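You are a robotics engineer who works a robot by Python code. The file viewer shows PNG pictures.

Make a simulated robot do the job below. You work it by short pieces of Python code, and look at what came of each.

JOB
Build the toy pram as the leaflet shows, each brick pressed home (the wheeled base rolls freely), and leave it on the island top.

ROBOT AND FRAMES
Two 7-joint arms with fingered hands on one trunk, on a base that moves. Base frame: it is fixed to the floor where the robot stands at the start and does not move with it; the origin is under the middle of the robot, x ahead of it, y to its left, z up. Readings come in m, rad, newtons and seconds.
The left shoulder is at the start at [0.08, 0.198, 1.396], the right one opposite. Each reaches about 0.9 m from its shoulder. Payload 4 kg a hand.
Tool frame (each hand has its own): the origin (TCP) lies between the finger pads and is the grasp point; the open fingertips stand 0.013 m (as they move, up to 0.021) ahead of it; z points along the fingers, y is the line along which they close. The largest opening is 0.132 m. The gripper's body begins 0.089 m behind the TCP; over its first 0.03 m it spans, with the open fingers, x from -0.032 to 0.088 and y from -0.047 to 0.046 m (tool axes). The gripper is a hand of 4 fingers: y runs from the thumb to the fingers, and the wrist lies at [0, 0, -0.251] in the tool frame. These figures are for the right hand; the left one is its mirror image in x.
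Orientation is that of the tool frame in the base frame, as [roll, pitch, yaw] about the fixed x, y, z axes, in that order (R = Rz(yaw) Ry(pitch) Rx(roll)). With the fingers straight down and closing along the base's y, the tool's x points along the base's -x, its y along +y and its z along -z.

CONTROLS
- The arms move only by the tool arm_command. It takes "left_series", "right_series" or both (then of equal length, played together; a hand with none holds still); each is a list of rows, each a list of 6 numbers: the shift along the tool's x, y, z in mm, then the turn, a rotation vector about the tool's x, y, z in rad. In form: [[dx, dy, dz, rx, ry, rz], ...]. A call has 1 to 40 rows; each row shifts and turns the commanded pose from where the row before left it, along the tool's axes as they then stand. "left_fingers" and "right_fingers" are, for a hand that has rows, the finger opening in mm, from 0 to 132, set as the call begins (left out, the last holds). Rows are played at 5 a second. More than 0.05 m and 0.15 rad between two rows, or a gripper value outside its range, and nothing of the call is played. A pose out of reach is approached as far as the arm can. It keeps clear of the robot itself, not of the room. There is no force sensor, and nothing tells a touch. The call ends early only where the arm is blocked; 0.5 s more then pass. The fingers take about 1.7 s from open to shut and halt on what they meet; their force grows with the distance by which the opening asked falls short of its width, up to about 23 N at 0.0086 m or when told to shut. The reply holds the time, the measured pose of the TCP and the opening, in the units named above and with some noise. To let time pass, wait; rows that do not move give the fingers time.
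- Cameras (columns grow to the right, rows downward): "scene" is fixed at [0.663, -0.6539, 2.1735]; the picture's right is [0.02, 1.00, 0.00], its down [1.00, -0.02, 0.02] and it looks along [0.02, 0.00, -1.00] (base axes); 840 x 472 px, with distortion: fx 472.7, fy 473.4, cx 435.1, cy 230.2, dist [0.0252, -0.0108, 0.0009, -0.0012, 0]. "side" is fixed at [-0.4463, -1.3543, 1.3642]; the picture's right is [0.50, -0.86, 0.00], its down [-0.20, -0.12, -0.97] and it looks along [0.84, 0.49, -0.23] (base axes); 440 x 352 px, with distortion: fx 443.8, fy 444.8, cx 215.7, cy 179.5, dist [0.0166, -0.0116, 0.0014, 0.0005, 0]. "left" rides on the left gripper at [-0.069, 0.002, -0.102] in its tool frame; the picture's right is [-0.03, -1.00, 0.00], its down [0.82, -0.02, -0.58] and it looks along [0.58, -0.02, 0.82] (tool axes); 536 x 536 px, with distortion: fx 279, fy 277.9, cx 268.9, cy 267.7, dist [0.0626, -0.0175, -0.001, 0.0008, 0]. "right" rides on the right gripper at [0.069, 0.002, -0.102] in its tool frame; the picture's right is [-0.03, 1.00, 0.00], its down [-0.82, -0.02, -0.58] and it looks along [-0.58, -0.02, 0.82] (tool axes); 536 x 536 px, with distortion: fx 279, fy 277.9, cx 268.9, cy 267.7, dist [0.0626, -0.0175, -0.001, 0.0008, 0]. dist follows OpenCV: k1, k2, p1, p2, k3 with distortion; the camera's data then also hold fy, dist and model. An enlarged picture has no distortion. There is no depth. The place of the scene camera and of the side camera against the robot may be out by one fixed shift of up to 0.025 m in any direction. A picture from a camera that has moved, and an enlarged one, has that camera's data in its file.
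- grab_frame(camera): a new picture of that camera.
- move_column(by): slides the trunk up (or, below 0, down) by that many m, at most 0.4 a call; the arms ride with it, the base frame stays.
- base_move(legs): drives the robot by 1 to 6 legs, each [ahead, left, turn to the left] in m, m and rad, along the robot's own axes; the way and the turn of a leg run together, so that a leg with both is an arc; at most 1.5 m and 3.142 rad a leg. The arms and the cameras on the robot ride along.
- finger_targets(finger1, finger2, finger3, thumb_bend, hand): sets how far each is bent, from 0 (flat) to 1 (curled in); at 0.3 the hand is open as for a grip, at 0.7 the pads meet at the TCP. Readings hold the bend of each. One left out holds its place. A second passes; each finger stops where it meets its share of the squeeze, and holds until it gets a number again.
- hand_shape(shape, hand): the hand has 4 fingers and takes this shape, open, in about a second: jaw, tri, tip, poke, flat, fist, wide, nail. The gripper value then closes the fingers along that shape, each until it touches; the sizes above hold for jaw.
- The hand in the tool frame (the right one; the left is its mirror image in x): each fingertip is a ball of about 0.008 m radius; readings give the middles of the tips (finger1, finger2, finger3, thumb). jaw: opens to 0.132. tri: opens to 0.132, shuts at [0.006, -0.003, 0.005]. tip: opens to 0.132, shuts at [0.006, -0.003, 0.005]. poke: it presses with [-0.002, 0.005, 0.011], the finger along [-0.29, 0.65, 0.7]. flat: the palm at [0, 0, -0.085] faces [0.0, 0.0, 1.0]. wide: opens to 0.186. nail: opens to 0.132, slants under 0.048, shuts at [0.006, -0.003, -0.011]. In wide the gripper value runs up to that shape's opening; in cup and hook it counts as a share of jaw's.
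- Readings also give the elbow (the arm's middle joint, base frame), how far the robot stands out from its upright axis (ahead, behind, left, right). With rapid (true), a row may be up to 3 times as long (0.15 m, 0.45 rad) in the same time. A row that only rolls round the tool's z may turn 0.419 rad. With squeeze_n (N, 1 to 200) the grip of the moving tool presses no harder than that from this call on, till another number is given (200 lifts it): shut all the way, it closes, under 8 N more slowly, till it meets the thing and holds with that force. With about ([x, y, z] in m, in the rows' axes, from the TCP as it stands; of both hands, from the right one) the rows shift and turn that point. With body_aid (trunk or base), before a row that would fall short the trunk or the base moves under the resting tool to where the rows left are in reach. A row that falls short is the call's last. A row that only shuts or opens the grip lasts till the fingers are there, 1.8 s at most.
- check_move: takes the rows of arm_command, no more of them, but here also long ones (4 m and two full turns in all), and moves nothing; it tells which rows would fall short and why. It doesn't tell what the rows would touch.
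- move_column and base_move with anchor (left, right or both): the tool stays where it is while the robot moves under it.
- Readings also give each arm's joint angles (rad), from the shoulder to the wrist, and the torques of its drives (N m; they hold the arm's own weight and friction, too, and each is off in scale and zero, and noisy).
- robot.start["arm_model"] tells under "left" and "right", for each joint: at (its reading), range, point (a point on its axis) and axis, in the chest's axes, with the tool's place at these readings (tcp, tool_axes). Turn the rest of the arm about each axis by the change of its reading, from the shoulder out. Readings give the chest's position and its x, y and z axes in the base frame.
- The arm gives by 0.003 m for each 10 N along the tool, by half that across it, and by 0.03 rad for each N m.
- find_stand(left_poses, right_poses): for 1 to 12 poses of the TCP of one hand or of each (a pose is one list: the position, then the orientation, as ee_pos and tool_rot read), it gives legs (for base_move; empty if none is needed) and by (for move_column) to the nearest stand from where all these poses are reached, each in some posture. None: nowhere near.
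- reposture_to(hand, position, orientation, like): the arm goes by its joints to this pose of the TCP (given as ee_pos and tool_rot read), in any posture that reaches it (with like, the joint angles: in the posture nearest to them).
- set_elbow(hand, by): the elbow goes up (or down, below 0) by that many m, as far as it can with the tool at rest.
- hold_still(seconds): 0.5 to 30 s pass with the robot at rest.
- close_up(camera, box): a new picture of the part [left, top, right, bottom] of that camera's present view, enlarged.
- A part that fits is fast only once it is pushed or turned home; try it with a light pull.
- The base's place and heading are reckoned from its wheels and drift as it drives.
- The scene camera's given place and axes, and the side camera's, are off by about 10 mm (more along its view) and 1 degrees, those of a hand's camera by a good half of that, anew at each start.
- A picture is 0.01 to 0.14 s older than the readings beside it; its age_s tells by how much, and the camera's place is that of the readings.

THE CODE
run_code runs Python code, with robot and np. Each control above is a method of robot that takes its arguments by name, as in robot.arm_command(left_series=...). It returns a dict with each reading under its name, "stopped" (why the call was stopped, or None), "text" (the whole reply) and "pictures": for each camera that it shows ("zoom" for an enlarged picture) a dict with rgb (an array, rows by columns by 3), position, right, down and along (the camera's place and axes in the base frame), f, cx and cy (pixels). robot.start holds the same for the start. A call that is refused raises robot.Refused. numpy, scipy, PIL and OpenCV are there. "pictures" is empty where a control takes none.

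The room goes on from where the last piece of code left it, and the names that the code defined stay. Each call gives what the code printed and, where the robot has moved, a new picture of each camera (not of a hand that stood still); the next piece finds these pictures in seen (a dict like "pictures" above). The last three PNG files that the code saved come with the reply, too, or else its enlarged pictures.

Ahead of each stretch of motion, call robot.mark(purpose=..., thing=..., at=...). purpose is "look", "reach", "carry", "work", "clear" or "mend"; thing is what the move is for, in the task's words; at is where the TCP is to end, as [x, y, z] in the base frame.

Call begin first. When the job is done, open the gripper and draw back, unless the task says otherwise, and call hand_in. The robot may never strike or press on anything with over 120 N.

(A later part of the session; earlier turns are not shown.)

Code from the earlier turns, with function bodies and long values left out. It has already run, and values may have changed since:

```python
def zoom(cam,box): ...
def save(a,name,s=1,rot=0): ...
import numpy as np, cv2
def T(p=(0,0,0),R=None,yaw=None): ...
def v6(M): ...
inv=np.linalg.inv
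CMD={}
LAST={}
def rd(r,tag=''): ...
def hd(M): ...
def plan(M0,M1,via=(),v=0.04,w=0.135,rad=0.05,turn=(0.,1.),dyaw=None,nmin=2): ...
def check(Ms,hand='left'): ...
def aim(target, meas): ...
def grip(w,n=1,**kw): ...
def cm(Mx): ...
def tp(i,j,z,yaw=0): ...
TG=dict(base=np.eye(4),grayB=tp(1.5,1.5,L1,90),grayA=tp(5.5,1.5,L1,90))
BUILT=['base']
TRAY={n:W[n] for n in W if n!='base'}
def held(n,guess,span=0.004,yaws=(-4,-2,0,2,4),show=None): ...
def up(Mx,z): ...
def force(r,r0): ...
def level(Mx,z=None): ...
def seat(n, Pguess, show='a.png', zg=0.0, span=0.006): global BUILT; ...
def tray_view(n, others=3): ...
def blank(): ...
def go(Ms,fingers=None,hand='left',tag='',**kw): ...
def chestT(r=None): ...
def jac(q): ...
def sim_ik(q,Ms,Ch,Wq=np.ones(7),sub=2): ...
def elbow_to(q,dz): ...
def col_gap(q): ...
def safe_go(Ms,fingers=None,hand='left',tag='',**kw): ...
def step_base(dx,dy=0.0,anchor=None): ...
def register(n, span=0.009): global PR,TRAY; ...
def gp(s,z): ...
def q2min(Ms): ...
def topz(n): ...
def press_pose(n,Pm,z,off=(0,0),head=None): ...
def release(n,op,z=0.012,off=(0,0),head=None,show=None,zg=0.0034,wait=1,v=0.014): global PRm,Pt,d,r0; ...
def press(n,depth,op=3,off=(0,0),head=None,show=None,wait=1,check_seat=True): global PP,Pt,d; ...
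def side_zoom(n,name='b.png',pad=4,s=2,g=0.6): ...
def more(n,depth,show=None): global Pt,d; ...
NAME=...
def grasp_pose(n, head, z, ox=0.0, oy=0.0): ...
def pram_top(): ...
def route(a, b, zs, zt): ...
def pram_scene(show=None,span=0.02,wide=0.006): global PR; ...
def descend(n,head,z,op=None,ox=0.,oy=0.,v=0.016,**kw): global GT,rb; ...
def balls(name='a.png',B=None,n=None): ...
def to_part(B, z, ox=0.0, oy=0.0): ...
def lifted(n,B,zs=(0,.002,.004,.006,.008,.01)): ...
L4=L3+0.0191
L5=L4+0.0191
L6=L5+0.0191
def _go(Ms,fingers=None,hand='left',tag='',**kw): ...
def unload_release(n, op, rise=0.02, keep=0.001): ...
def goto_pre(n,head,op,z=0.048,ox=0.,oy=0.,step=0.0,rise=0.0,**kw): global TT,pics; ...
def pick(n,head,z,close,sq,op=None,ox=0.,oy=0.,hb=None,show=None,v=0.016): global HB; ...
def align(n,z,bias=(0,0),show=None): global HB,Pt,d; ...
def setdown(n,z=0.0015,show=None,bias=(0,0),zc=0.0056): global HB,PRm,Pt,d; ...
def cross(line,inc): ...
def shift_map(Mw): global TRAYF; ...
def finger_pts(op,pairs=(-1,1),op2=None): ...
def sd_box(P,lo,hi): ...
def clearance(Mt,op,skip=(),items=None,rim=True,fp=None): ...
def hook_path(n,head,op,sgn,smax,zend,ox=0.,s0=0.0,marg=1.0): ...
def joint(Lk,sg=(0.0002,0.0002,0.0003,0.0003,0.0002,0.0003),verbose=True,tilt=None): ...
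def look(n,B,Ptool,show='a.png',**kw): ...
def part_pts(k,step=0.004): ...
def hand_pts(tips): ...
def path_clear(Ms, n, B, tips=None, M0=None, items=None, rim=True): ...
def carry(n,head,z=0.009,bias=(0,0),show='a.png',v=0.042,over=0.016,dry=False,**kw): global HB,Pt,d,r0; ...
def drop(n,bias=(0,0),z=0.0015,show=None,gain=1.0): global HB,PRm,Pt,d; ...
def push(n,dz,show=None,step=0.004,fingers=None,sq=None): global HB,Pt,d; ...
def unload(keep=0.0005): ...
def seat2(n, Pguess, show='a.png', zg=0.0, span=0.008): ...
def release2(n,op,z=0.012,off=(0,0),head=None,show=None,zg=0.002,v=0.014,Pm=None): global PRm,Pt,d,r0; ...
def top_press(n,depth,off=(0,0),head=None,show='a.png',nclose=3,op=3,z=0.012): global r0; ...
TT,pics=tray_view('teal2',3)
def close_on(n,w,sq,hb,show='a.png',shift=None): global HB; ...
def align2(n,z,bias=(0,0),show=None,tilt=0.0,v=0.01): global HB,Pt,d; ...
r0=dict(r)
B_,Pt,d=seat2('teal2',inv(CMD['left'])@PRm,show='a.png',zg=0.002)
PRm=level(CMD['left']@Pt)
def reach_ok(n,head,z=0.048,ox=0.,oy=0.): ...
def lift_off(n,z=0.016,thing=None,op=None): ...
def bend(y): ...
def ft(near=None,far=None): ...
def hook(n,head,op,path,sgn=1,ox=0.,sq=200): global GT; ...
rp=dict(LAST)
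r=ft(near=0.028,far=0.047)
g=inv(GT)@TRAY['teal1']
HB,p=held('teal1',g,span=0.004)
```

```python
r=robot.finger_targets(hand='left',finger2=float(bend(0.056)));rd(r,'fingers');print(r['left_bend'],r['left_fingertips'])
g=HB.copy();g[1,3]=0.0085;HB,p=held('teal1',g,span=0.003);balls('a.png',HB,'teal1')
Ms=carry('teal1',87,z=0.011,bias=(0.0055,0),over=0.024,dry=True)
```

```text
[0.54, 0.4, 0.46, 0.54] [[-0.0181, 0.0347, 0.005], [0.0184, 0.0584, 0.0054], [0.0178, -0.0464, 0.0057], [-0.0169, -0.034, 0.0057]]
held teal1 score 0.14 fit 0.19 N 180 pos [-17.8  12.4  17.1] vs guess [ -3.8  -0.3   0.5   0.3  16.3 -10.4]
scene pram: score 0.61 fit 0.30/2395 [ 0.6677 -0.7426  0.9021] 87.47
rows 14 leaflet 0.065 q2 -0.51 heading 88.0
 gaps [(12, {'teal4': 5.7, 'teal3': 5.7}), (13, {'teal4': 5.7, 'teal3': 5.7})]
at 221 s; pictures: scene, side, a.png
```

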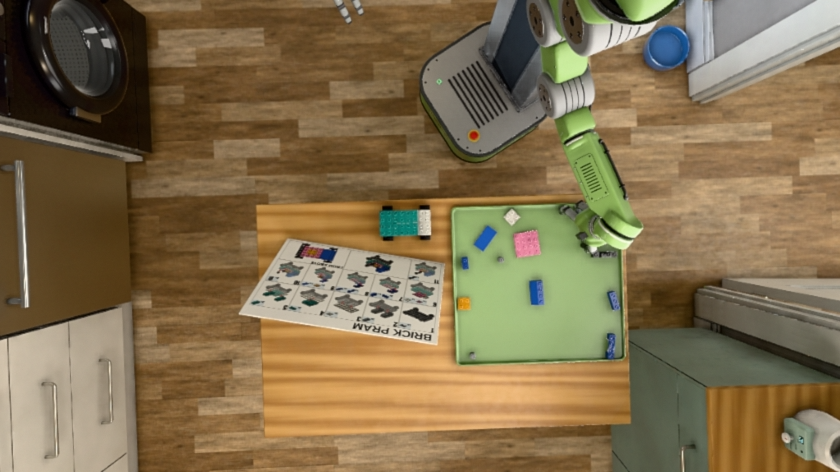

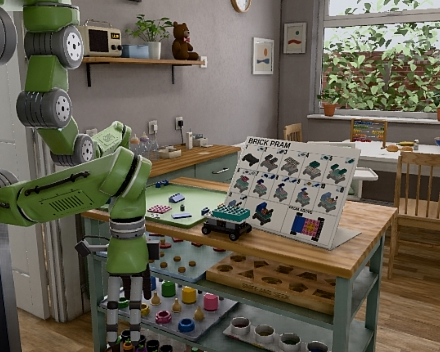

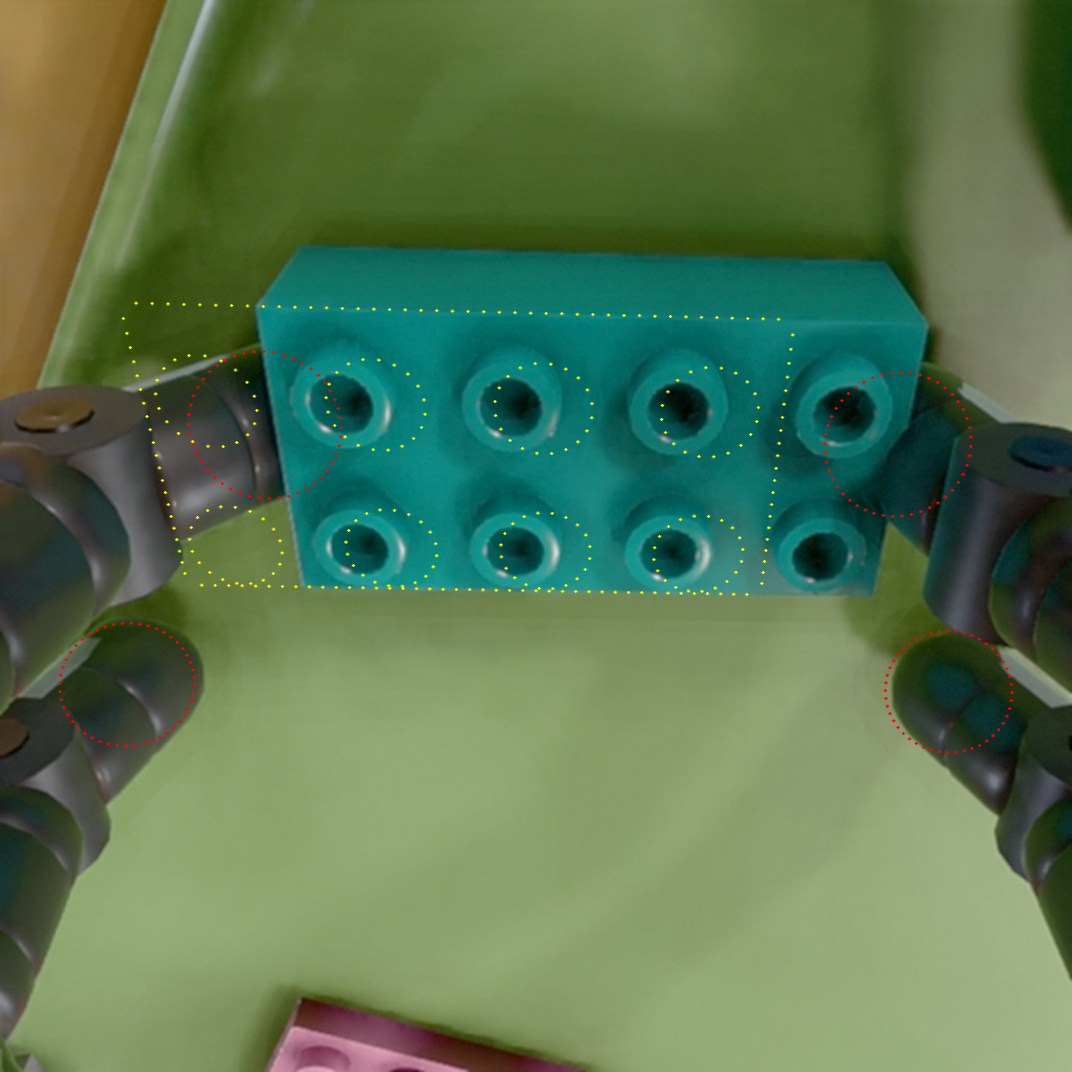

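```python
g=HB.copy();g[1,3]=0.0003;HB,p=held('teal1',g,span=0.003)
r=carry('teal1',87,z=0.011,bias=(0.0055,0),over=0.024);print(r['left_fingertips'])
```

```text
held teal1 score 0.54 fit 0.31 N 548 pos [-17.8  -0.4  16.9] vs guess [ 0.7  0.   0.3 -2.7  7.4 -2.7]
scene pram: score 0.60 fit 0.30/2407 [ 0.6677 -0.7427  0.9021] 87.47
rows 14 leaflet 0.076 q2 -0.51 heading 88.1
 gaps [(12, {'teal4': 5.7, 'teal3': 5.7}), (13, {'teal4': 5.7, 'teal3': 5.7})]
hover teal1 rows 14 t 224.6 err [-2.9 -2.2  2.4] open 55.2 
held teal1 score 0.58 fit 0.28 N 549 pos [-17.7  -0.6  17.2] vs guess [ 0.2 -0.2 -0.3 -0.9 11.3 -4.7]
pram 0.57 fit 0.43/2334 sd [0.07 0.08 0.06] | OFF mm [ 5.58 -1.45 10.13] mrad [10.7  2.7 -4.7]
   JOINT mm [ 5.78 -1.43 10.29] mrad [11.9 -1.6 -4.8]
 true-cmd [-1.8 -2.   0.1]
[[-0.0181, 0.0347, 0.005], [0.0184, 0.0584, 0.0054], [0.0178, -0.0464, 0.0057], [-0.0165, -0.0362, 0.0056]]
at 225 s; pictures: scene, left, side, a.png
```

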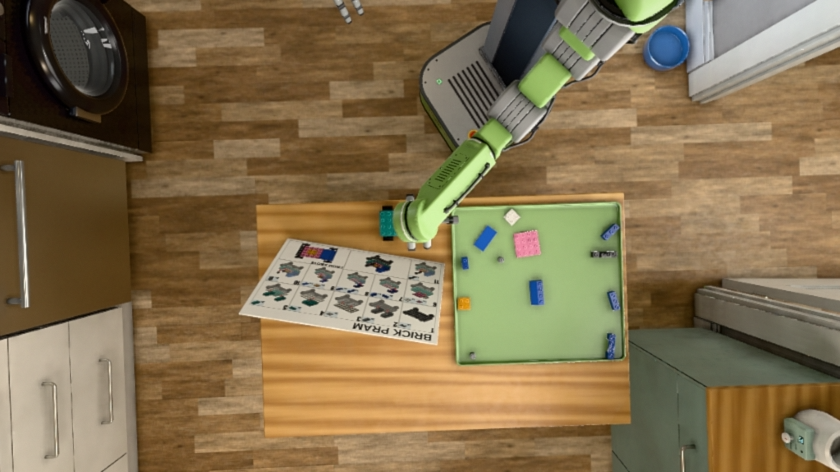

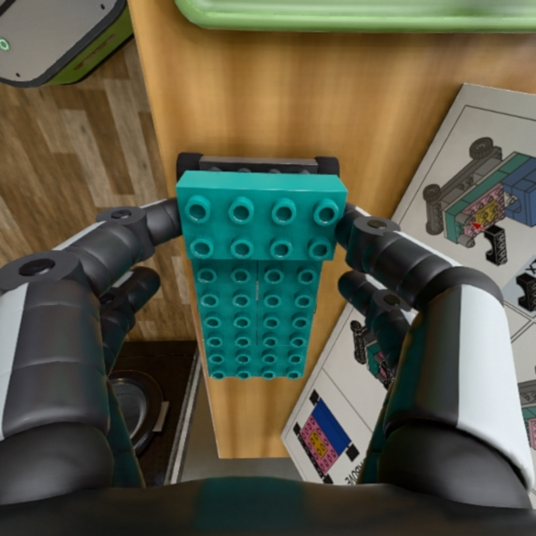

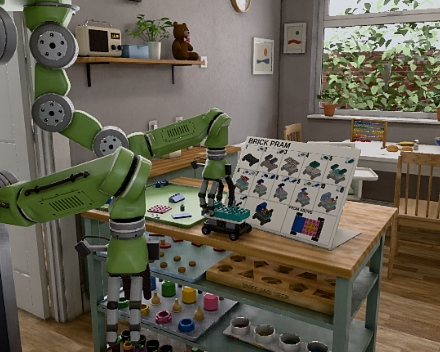

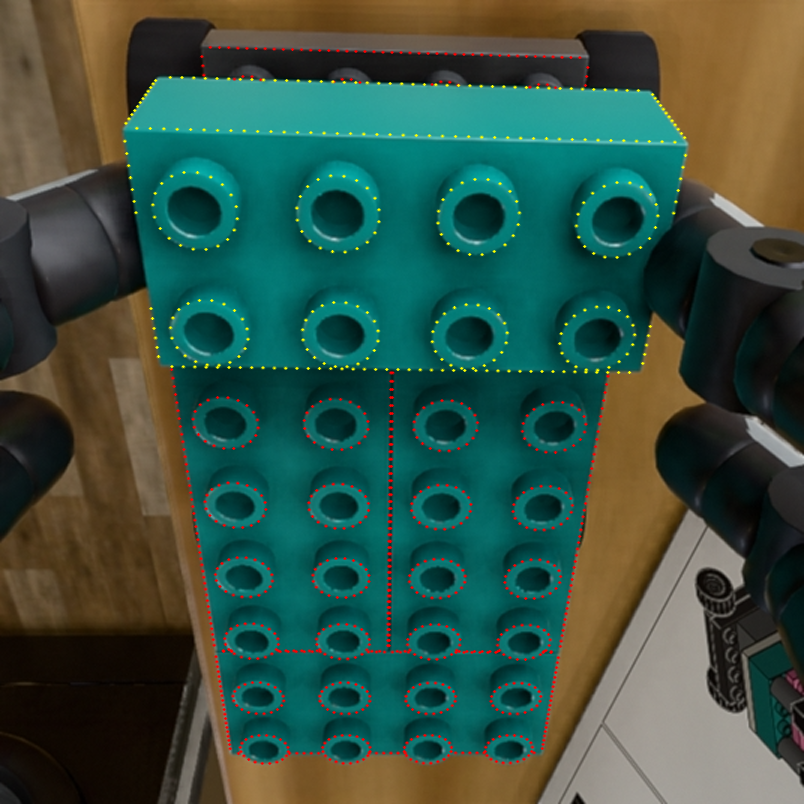

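```python
r=align2('teal1',0.006,bias=(0.0005,0.0001),tilt=0.6)
if np.hypot(*d[:2])<0.0010 and d[2]>0.0048: r=drop('teal1')
```

```text
align rows 2 t 225.2 err [-1.7 -3.5  3.7] open 55.2 
held teal1 score 0.56 fit 0.33 N 545 pos [-17.6  -0.6  17.2] vs guess [ 0.  -0.5 -0.7 -8.9 -0.3 -0.5]
pram 0.58 fit 0.43/2431 sd [0.06 0.07 0.05] | OFF mm [ 0.7  -0.12  5.68] mrad [ 2.2  4.4 -4.5]
   JOINT mm [ 0.88 -0.09  5.84] mrad [ 1.8  0.  -3.7]
set down rows 3 t 226.0 err [-2.2 -2.7  3.9] open 55.1 
held teal1 score 0.57 fit 0.33 N 537 pos [-17.6  -0.8  16.5] vs guess [ 0.2 -0.3 -0.  -3.8  0.8  5. ]
pram 0.60 fit 0.42/2318 sd [0.06 0.08 0.05] | OFF mm [-0.08  0.03  3.64] mrad [ 2.6  4.1 -1.1]
   JOINT mm [0.11 0.04 3.81] mrad [ 2.2 -1.2 -0.1]
 F 3.0
at 226 s; pictures: scene, left, side, n.png
```

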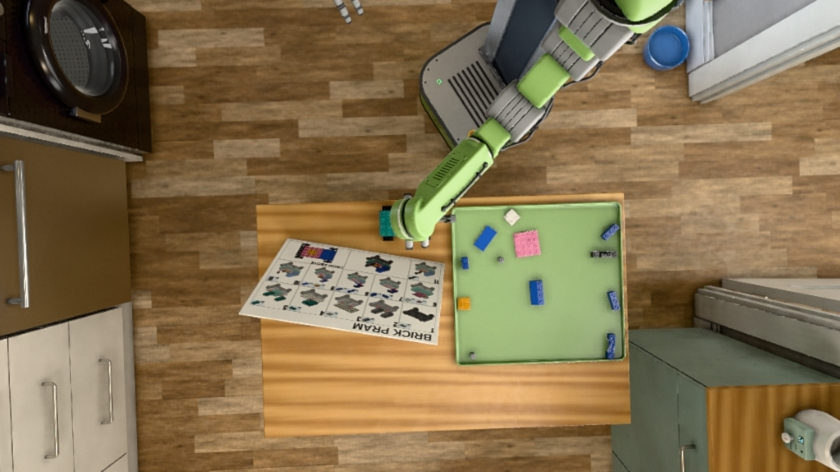

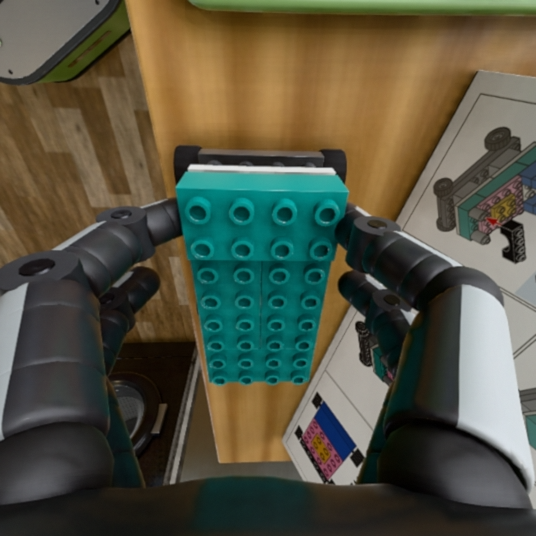

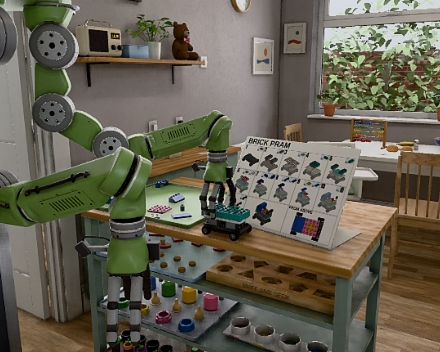

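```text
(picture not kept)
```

```python
def let_go(n,op,z=0.014,off=(0,0),head=None,show='a.png',zg=0.0036,v=0.016,measure=True,turn=(0.45,1),rad=0.01):
    global PRm,Pt,d,r0
    Cp=CMD['left'].copy();Pm=level(Cp@Pt,PRm[2,3]);e=press_pose(n,Pm,z,off,head)
    r=go([Cp],fingers=op,tag='open',squeeze_n=200)
    r=go(plan(Cp,e,[Cp[:3,3]+[0,0,0.85*(e[2,3]-Cp[2,3])]],v=v,rad=rad,turn=turn),tag='rise');r0=dict(r)
    B_,Pt,d=seat2(n,inv(CMD['left'])@Pm,show=show,zg=zg);print(' rolled',np.round(v6(inv(Pm)@CMD['left']@Pt)*1000,1));PRm=level(CMD['left']@Pt);return r
def top_press(n,depth,off=(0,0),head=None,show='a.png',op=3,z=0.012):
    global r0
    robot.mark(purpose='work',thing=NAME[n],at=[float(v) for v in press_pose(n,PRm,0,off,head)[:3,3]])
    e=press_pose(n,PRm,z,off,head);w=max(abs(t[1]) for t in LAST['left_fingertips'])*2-0.016
    r=go(plan(CMD['left'],e,v=0.01,nmin=max(2,int((w-op/1000)/0.012))),fingers=op,tag='close',squeeze_n=200)
    if r['left_opening']>op/1000+0.010: r=grip(op)
    r0=dict(r);print(r['left_fingertips'])
    return press(n,depth,op=None,off=off,head=head,wait=0,show=show)
r=let_go('teal1',74,off=(0.017,0))
```

```text
open rows 1 t 227.4 err [-0.9 -2.8  2.1] open 81.2 
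rise rows 6 t 229.3 err [-1.2 -2.6  3.6] open 76.4 
 coarse 0.49
seat teal1 pram 0.42/2639 part 0.61 0.41/565 off mm [-0.34  0.07  3.32] mrad [ 3.6  7.3 -1.1]
 rolled [-0.7  1.1 -1.7  4.9 -2.4 -8.8]
at 229 s; pictures: scene, left, side, a.png
```

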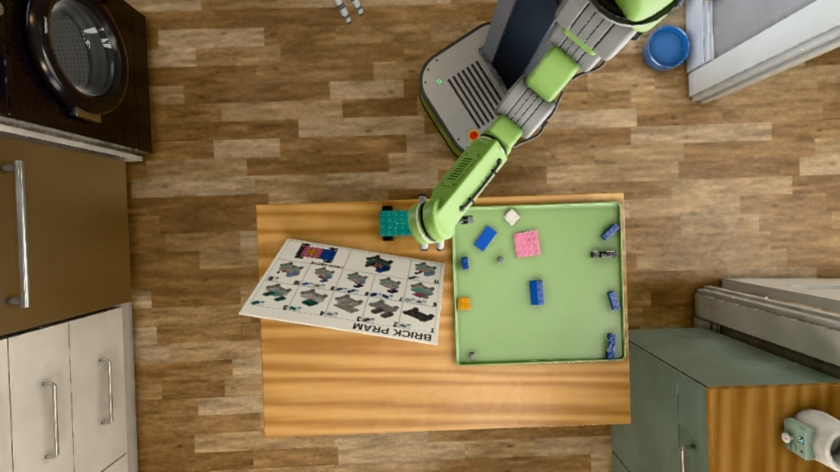

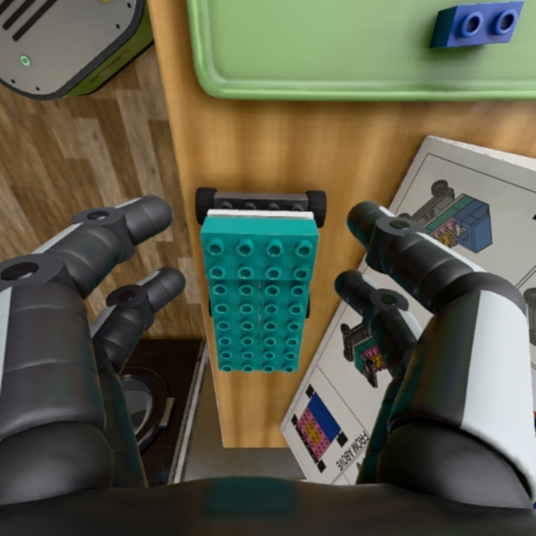

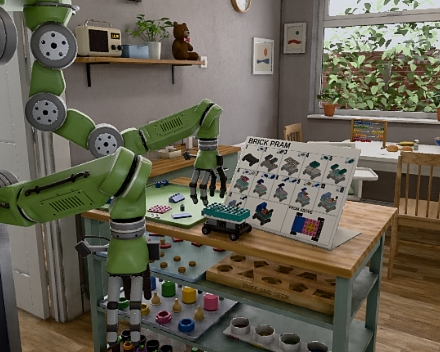

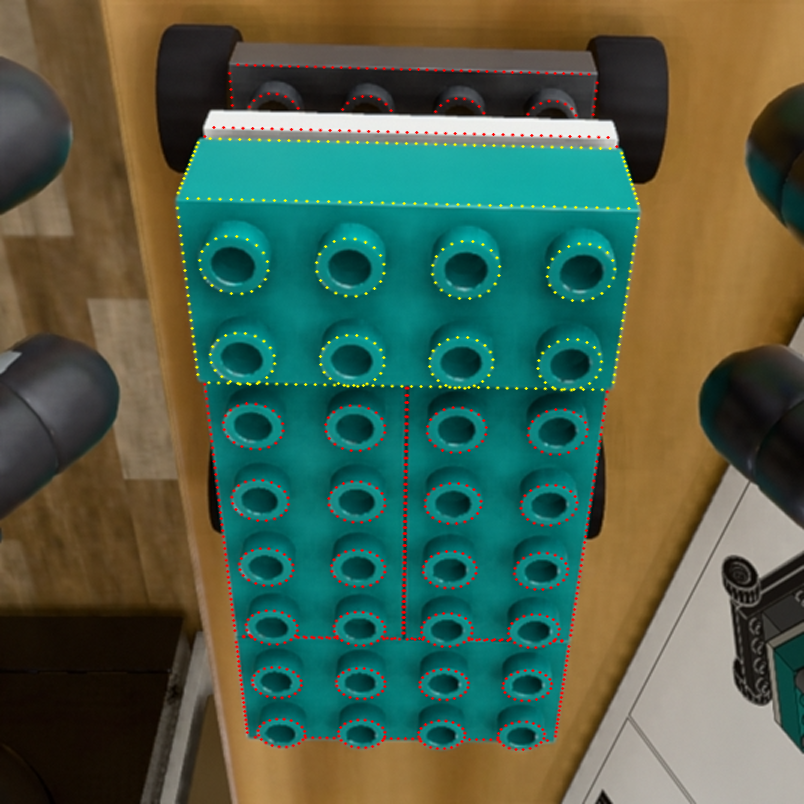

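```python
r=top_press('teal1',0.020,off=(0.0175,0));side_zoom('teal1')
```

```text
close rows 6 t 232.9 err [-3.1 -2.   3.2] open 4.8 
[[-0.0183, 0.0099, 0.0044], [0.0179, 0.0093, 0.0047], [0.0182, -0.0097, 0.0052], [-0.019, -0.0103, 0.0053]]
press rows 9 t 235.2 err [ 0.7 -5.9 23.3] open 5.4 
 F 37.7 [[-0.0183, 0.0099, 0.0044], [0.0187, 0.0057, 0.004], [0.0169, -0.0067, 0.0023], [-0.019, -0.0103, 0.0053]]
seat teal1 pram 0.43/987 part 0.28 0.34/113 off mm [-0.32 -0.09  0.01] mrad [-4.4 14.4  6.5]
 give/roll [  1.9   5.  -21.9  24.6 -38.   -3.1]
at 236 s; pictures: scene, left, side, a.png, b.png
```

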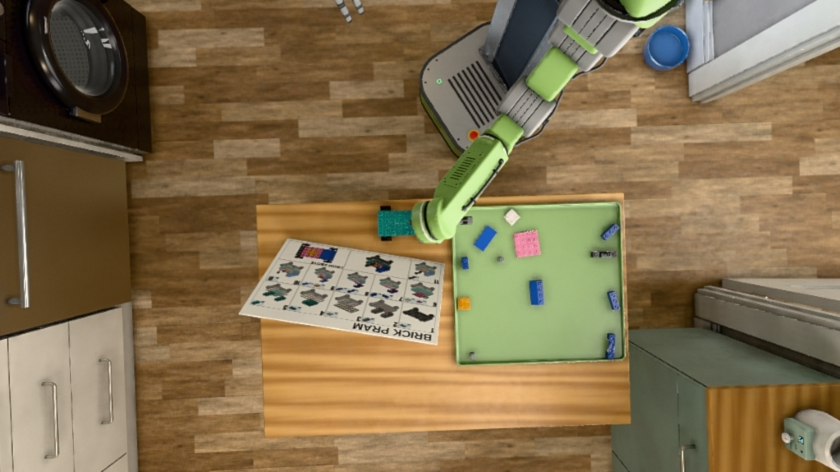

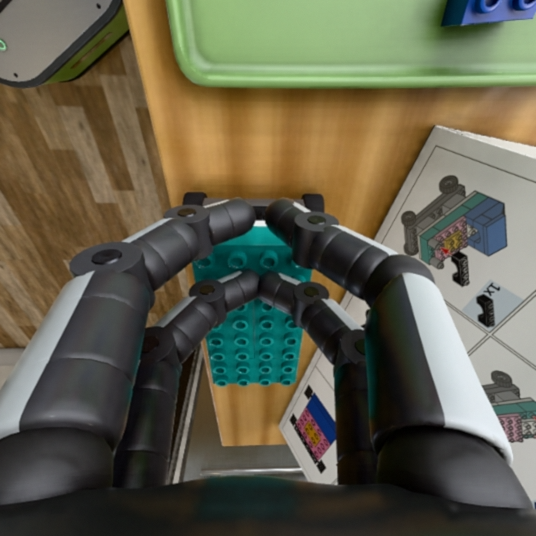

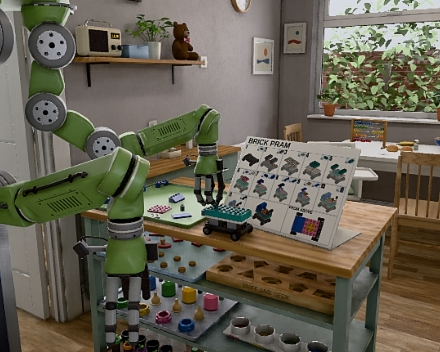

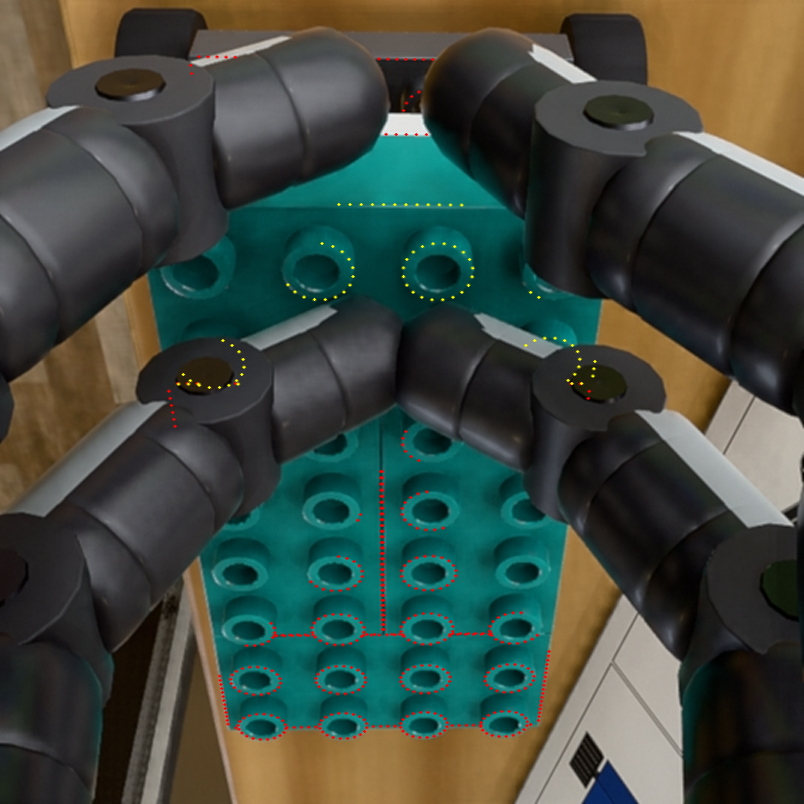

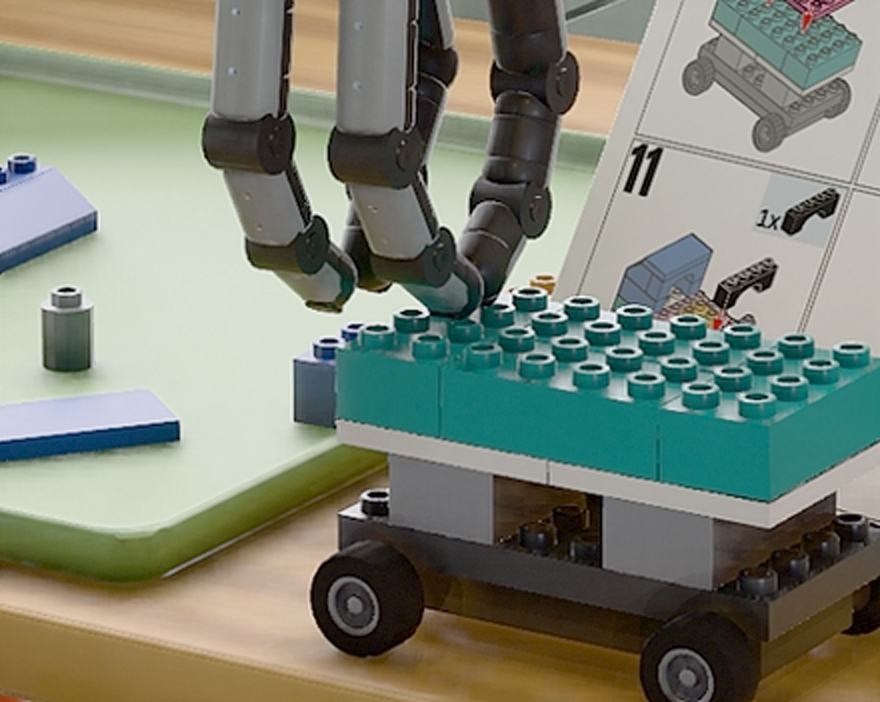

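```python
a=zoom('side',[232,158,302,214]);save(a['rgb'],'a.png',2.4)
a=zoom('side',[285,165,355,221]);save(a['rgb'],'b.png',2.4)
a=zoom('scene',[255,235,395,314]);save(np.ascontiguousarray(a['rgb'][::-1,::-1]),'c.png',1.6)
```

```text
at 236 s; pictures: a.png, b.png, c.png
```

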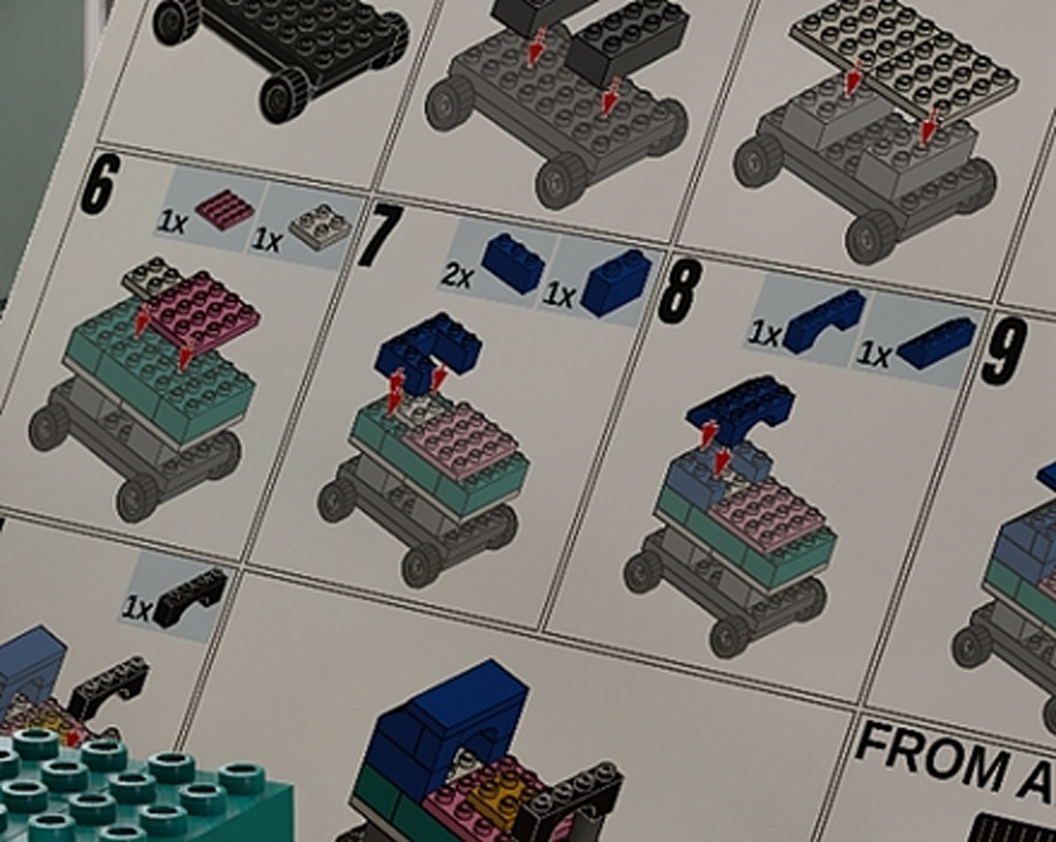

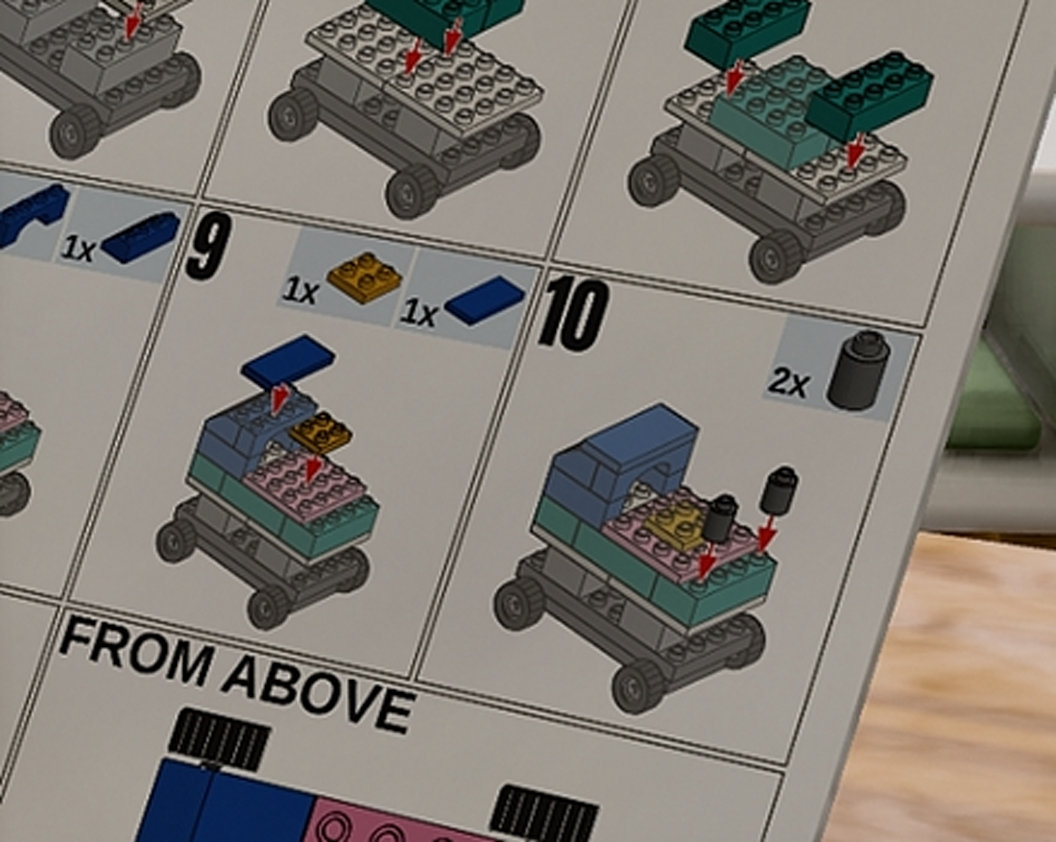

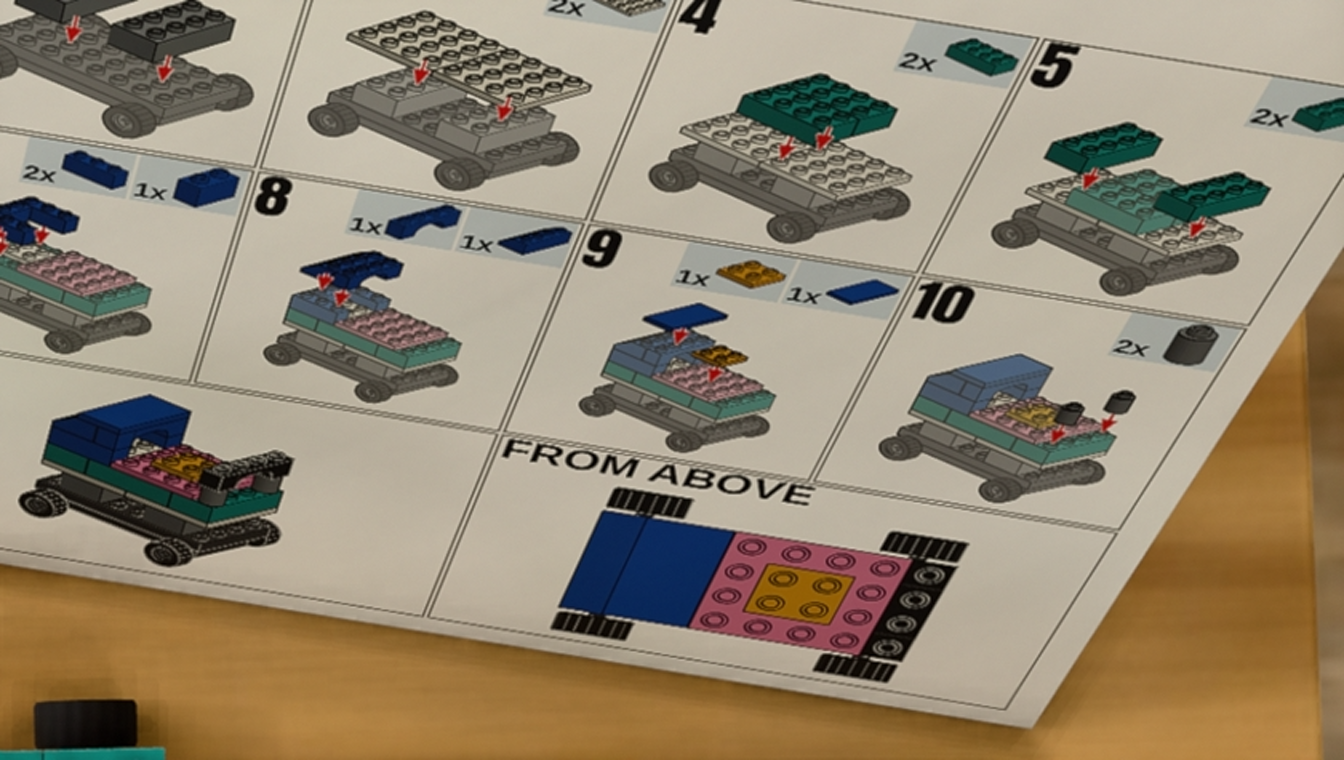

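```python
TG.update(pink=tp(4.5,1.5,L4),white22=tp(1.5,1.5,L4),blue2=tp(0,1.5,L4,90),bluearch=tp(2,1.5,L5,90),slope=tp(0.5,1.5,L5,-90),yellow=tp(4.5,1.5,L4+0.0063),tile=tp(1.5,1.5,L6,90),blackarch=tp(7,1.5,L5,90))
c=clearance(grasp_pose('pink',95,0.0155),0.072,['pink']);print(c,clearance(grasp_pose('pink',185,0.0155),0.072,['pink']))
assert all(v>2 for v in c.values())
r=lift_off('teal1',0.016)
r=goto_pre('pink',95,72)
```

```text
{} {}
lift off rows 5 t 237.2 err [-3.6 -2.3  2.9] open 2.8 
rows 10 leaflet 0.067 q2 -0.35 heading 95.2
pre pink rows 10 t 239.7 err [-3.2 -2.8  1.4] open 71.9 
tray view ['pink', 'slope', 'round1', 'tile'] score 0.64 fit 0.41 true-cmd [-1.1 -1.9 -0.3] [-2.6  3.6 -3.2] part moved [0.  0.  0.3]
at 240 s; pictures: scene, left, side, n.png
```

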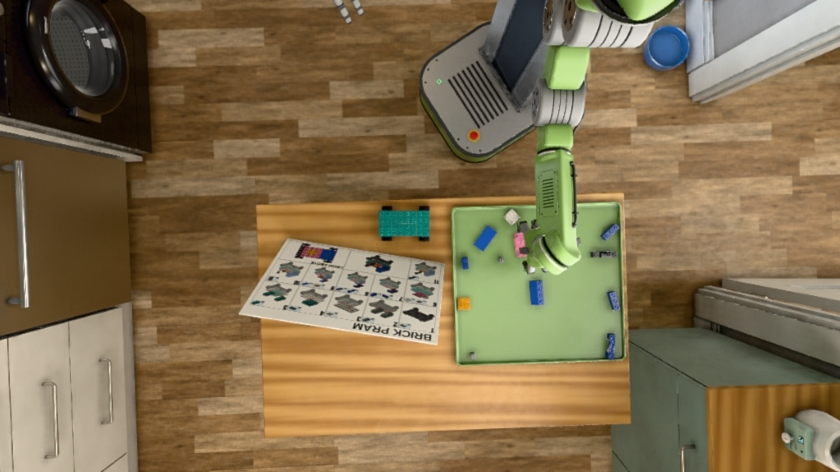

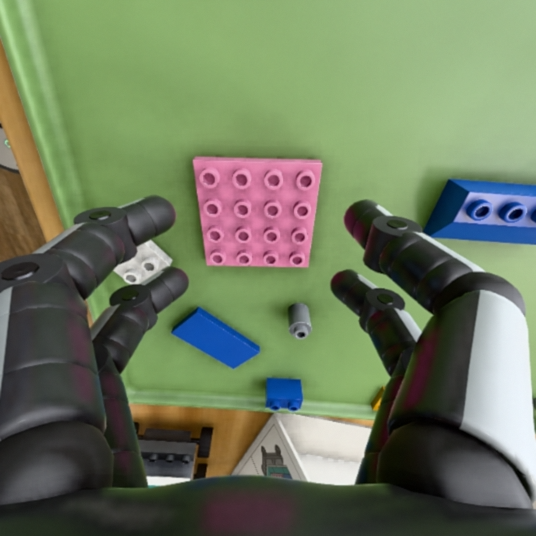

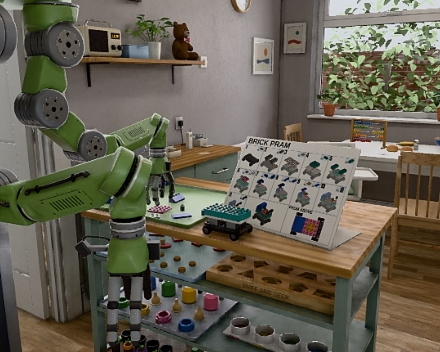

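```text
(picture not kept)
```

```python
OFF=np.array([0.002,0.002,0.0])
r=pick('pink',95,0.012,38,14,hb=0.0175,show='a.png')
```

```text
down rows 5 t 241.0 err [-3.6 -1.9  4.5] open 72.4 
grip 38 rows 1 t 242.3 err [-3.3 -2.8  6.7] open 45.9 
 F 7.0 10.1 [[-0.018, 0.0334, 0.0052], [0.0175, 0.0318, 0.0052], [0.0181, -0.0318, 0.0043], [-0.018, -0.0288, 0.0052]]
held pink score 0.58 fit 0.31 N 817 pos [ 0.5  0.3 17.4] vs guess [-0.5  0.3  0.1  2.6 -1.1 16.3]
at 242 s; pictures: scene, left, side, a.png
```

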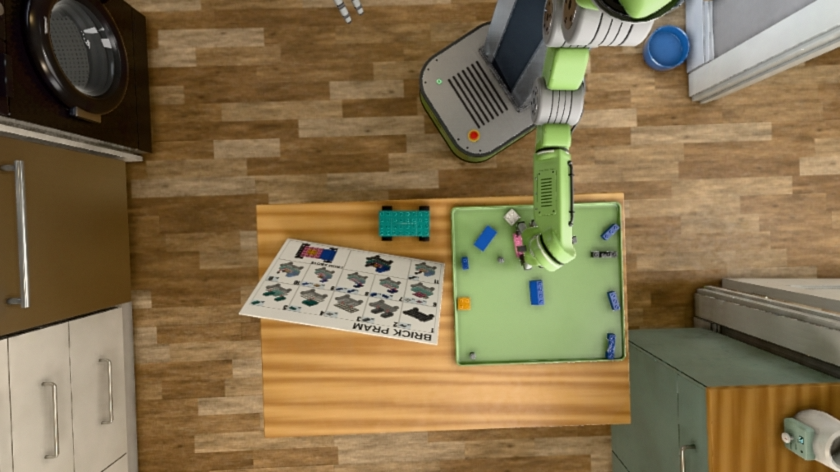

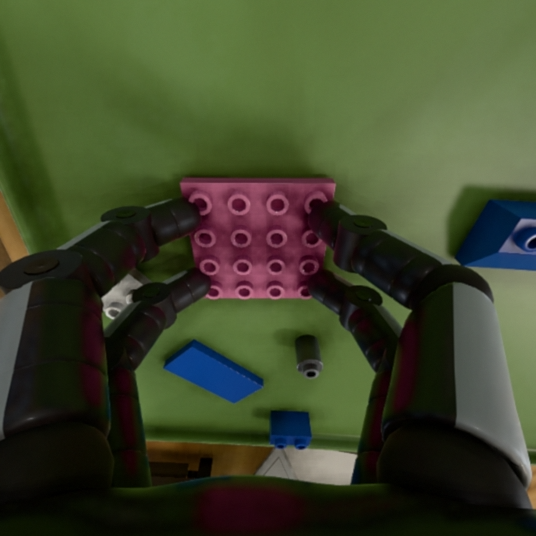

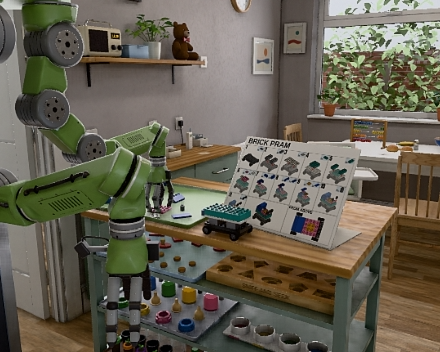

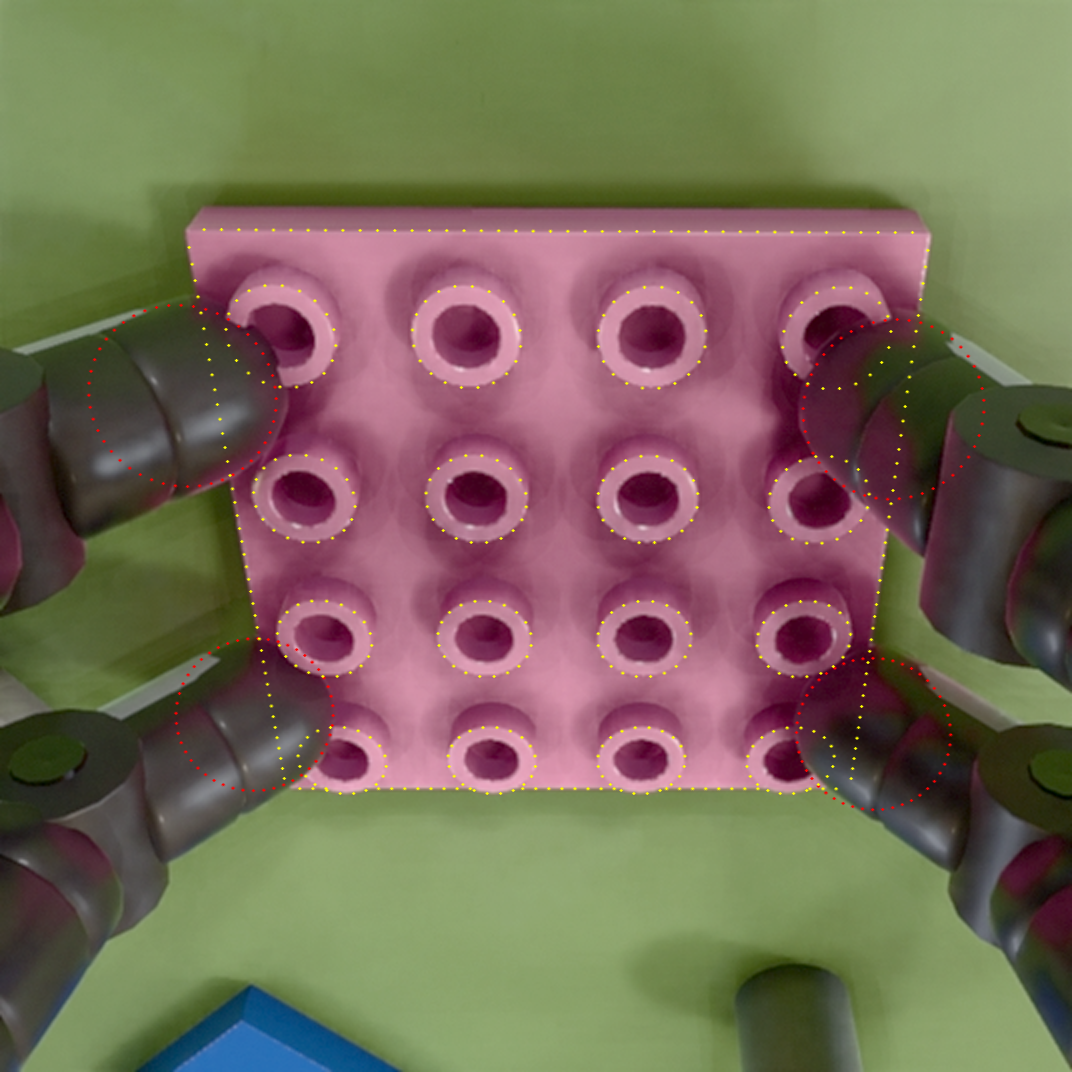

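```python
r=carry('pink',87,z=0.0105)
```

```text
scene pram: score 0.57 fit 0.31/2517 [ 0.6688 -0.7448  0.9021] 86.02
rows 11 leaflet 0.062 q2 -0.33 heading 85.1
 gaps []
hover pink rows 11 t 245.0 err [-3.5 -2.2  2.8] open 45.1 
held pink score 0.60 fit 0.28 N 773 pos [ 0.4 -0.  17.7] vs guess [ 0.1 -0.3 -0.3 -4.5  1.  -5.6]
pram 0.67 fit 0.47/1565 sd [0.07 0.11 0.07] | OFF mm [ 0.49  0.91 10.96] mrad [-9.2 -0.9 -3.1]
   JOINT mm [ 0.48  0.92 10.44] mrad [-7.8  2.3 -2.8]
 true-cmd [-3.3 -1.6 -0.2]
at 245 s; pictures: scene, left, side, a.png
```

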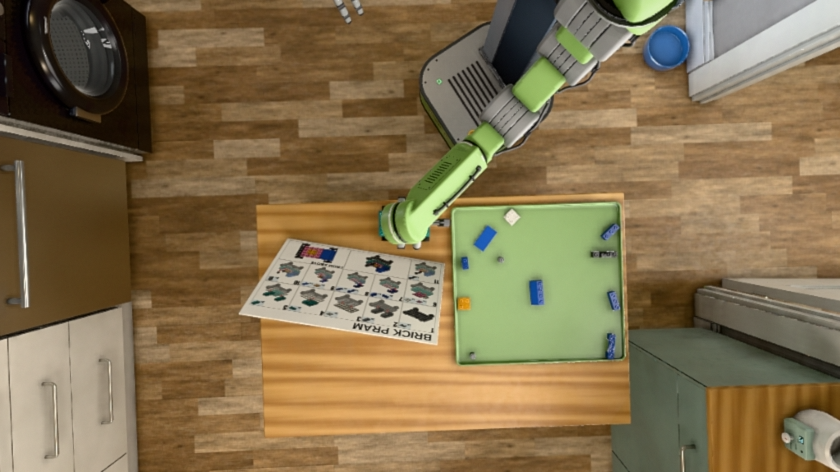

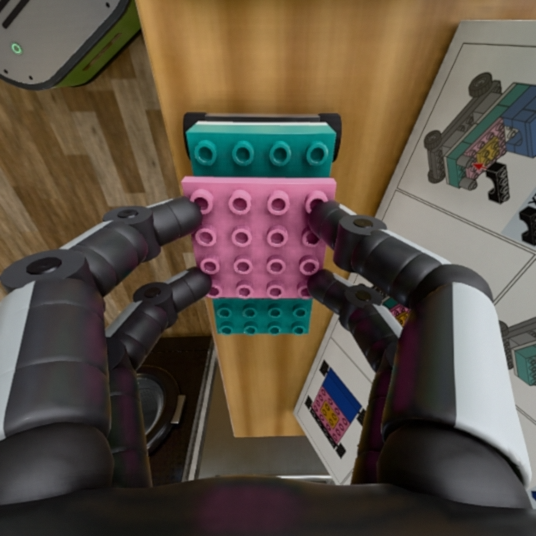

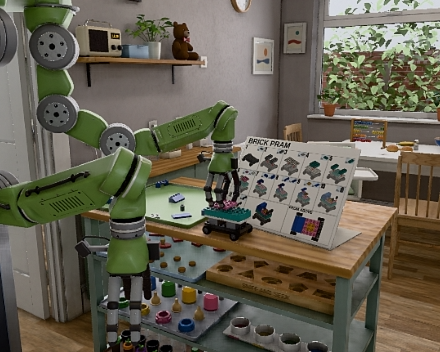

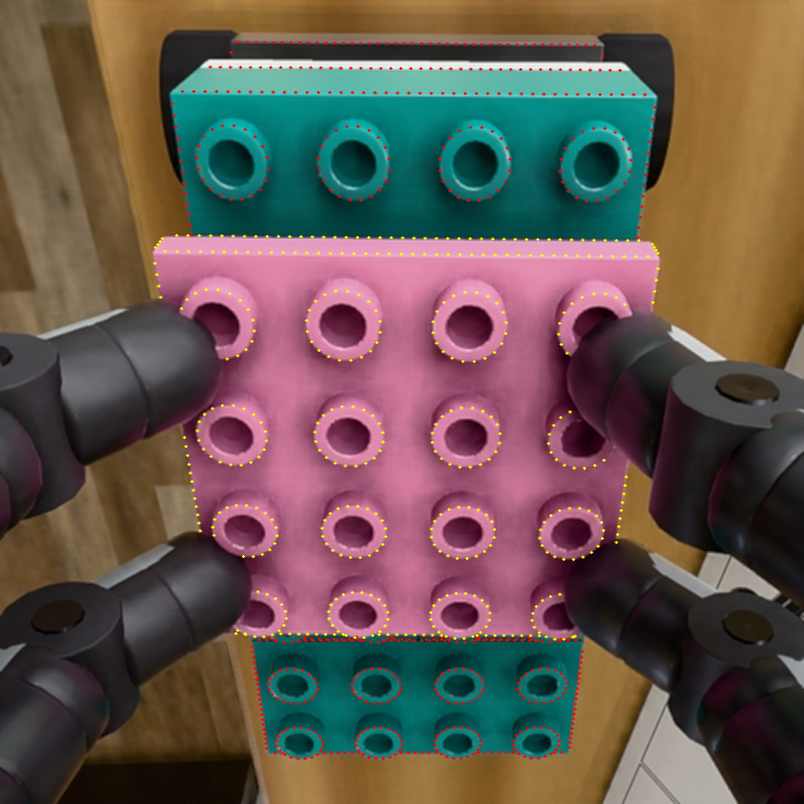

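```python
r=align2('pink',0.0058,bias=(0,0.0005),tilt=0.6)
if np.hypot(*d[:2])<0.0010 and d[2]>0.0048: r=drop('pink')
```

```text
align rows 2 t 245.6 err [-3.1 -3.   3.1] open 45.1 
held pink score 0.61 fit 0.29 N 795 pos [ 0.4 -0.  17.7] vs guess [-0.2  0.  -0.5 -0.5  2.6 -0.4]
pram 0.61 fit 0.48/1661 sd [0.07 0.11 0.07] | OFF mm [ 0.1  -0.14  6.36] mrad [-0.3  0.2 -3. ]
   JOINT mm [ 0.08 -0.12  5.91] mrad [ 1.9  3.6 -2.9]
set down rows 3 t 246.5 err [-3.5 -3.5  4.8] open 45.2 
held pink score 0.61 fit 0.29 N 793 pos [ 0.4 -0.  17.7] vs guess [-0.1 -0.  -0.4 -0.8  2.5 -1.4]
pram 0.60 fit 0.47/1697 sd [0.07 0.1  0.07] | OFF mm [-0.1  -0.05  3.89] mrad [-1.7  2.8  1.5]
   JOINT mm [-0.16 -0.02  3.43] mrad [-0.4  5.9  1.7]
 F 3.2
at 247 s; pictures: scene, left, side, n.png
```

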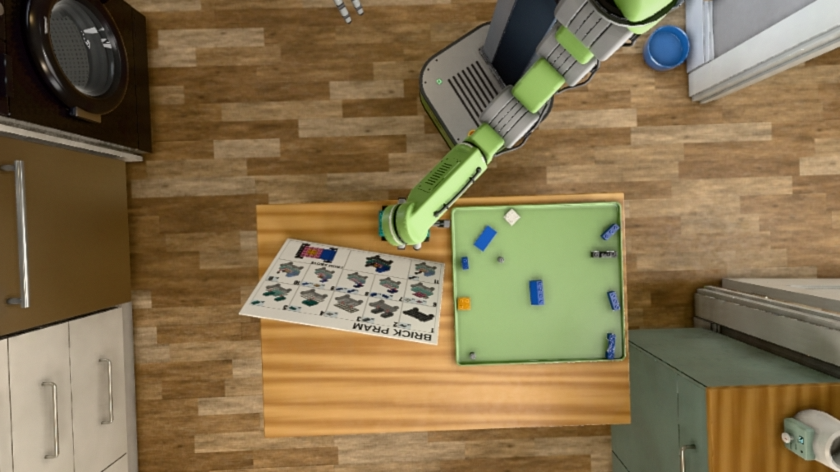

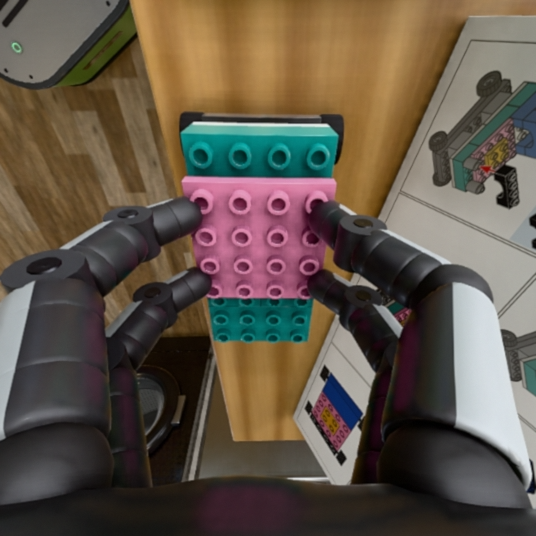

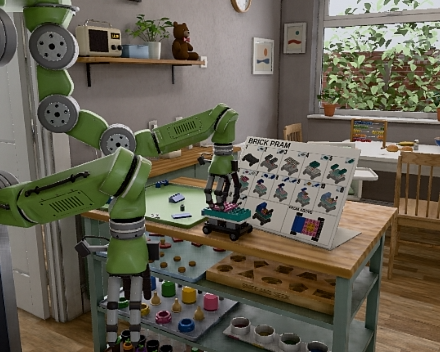

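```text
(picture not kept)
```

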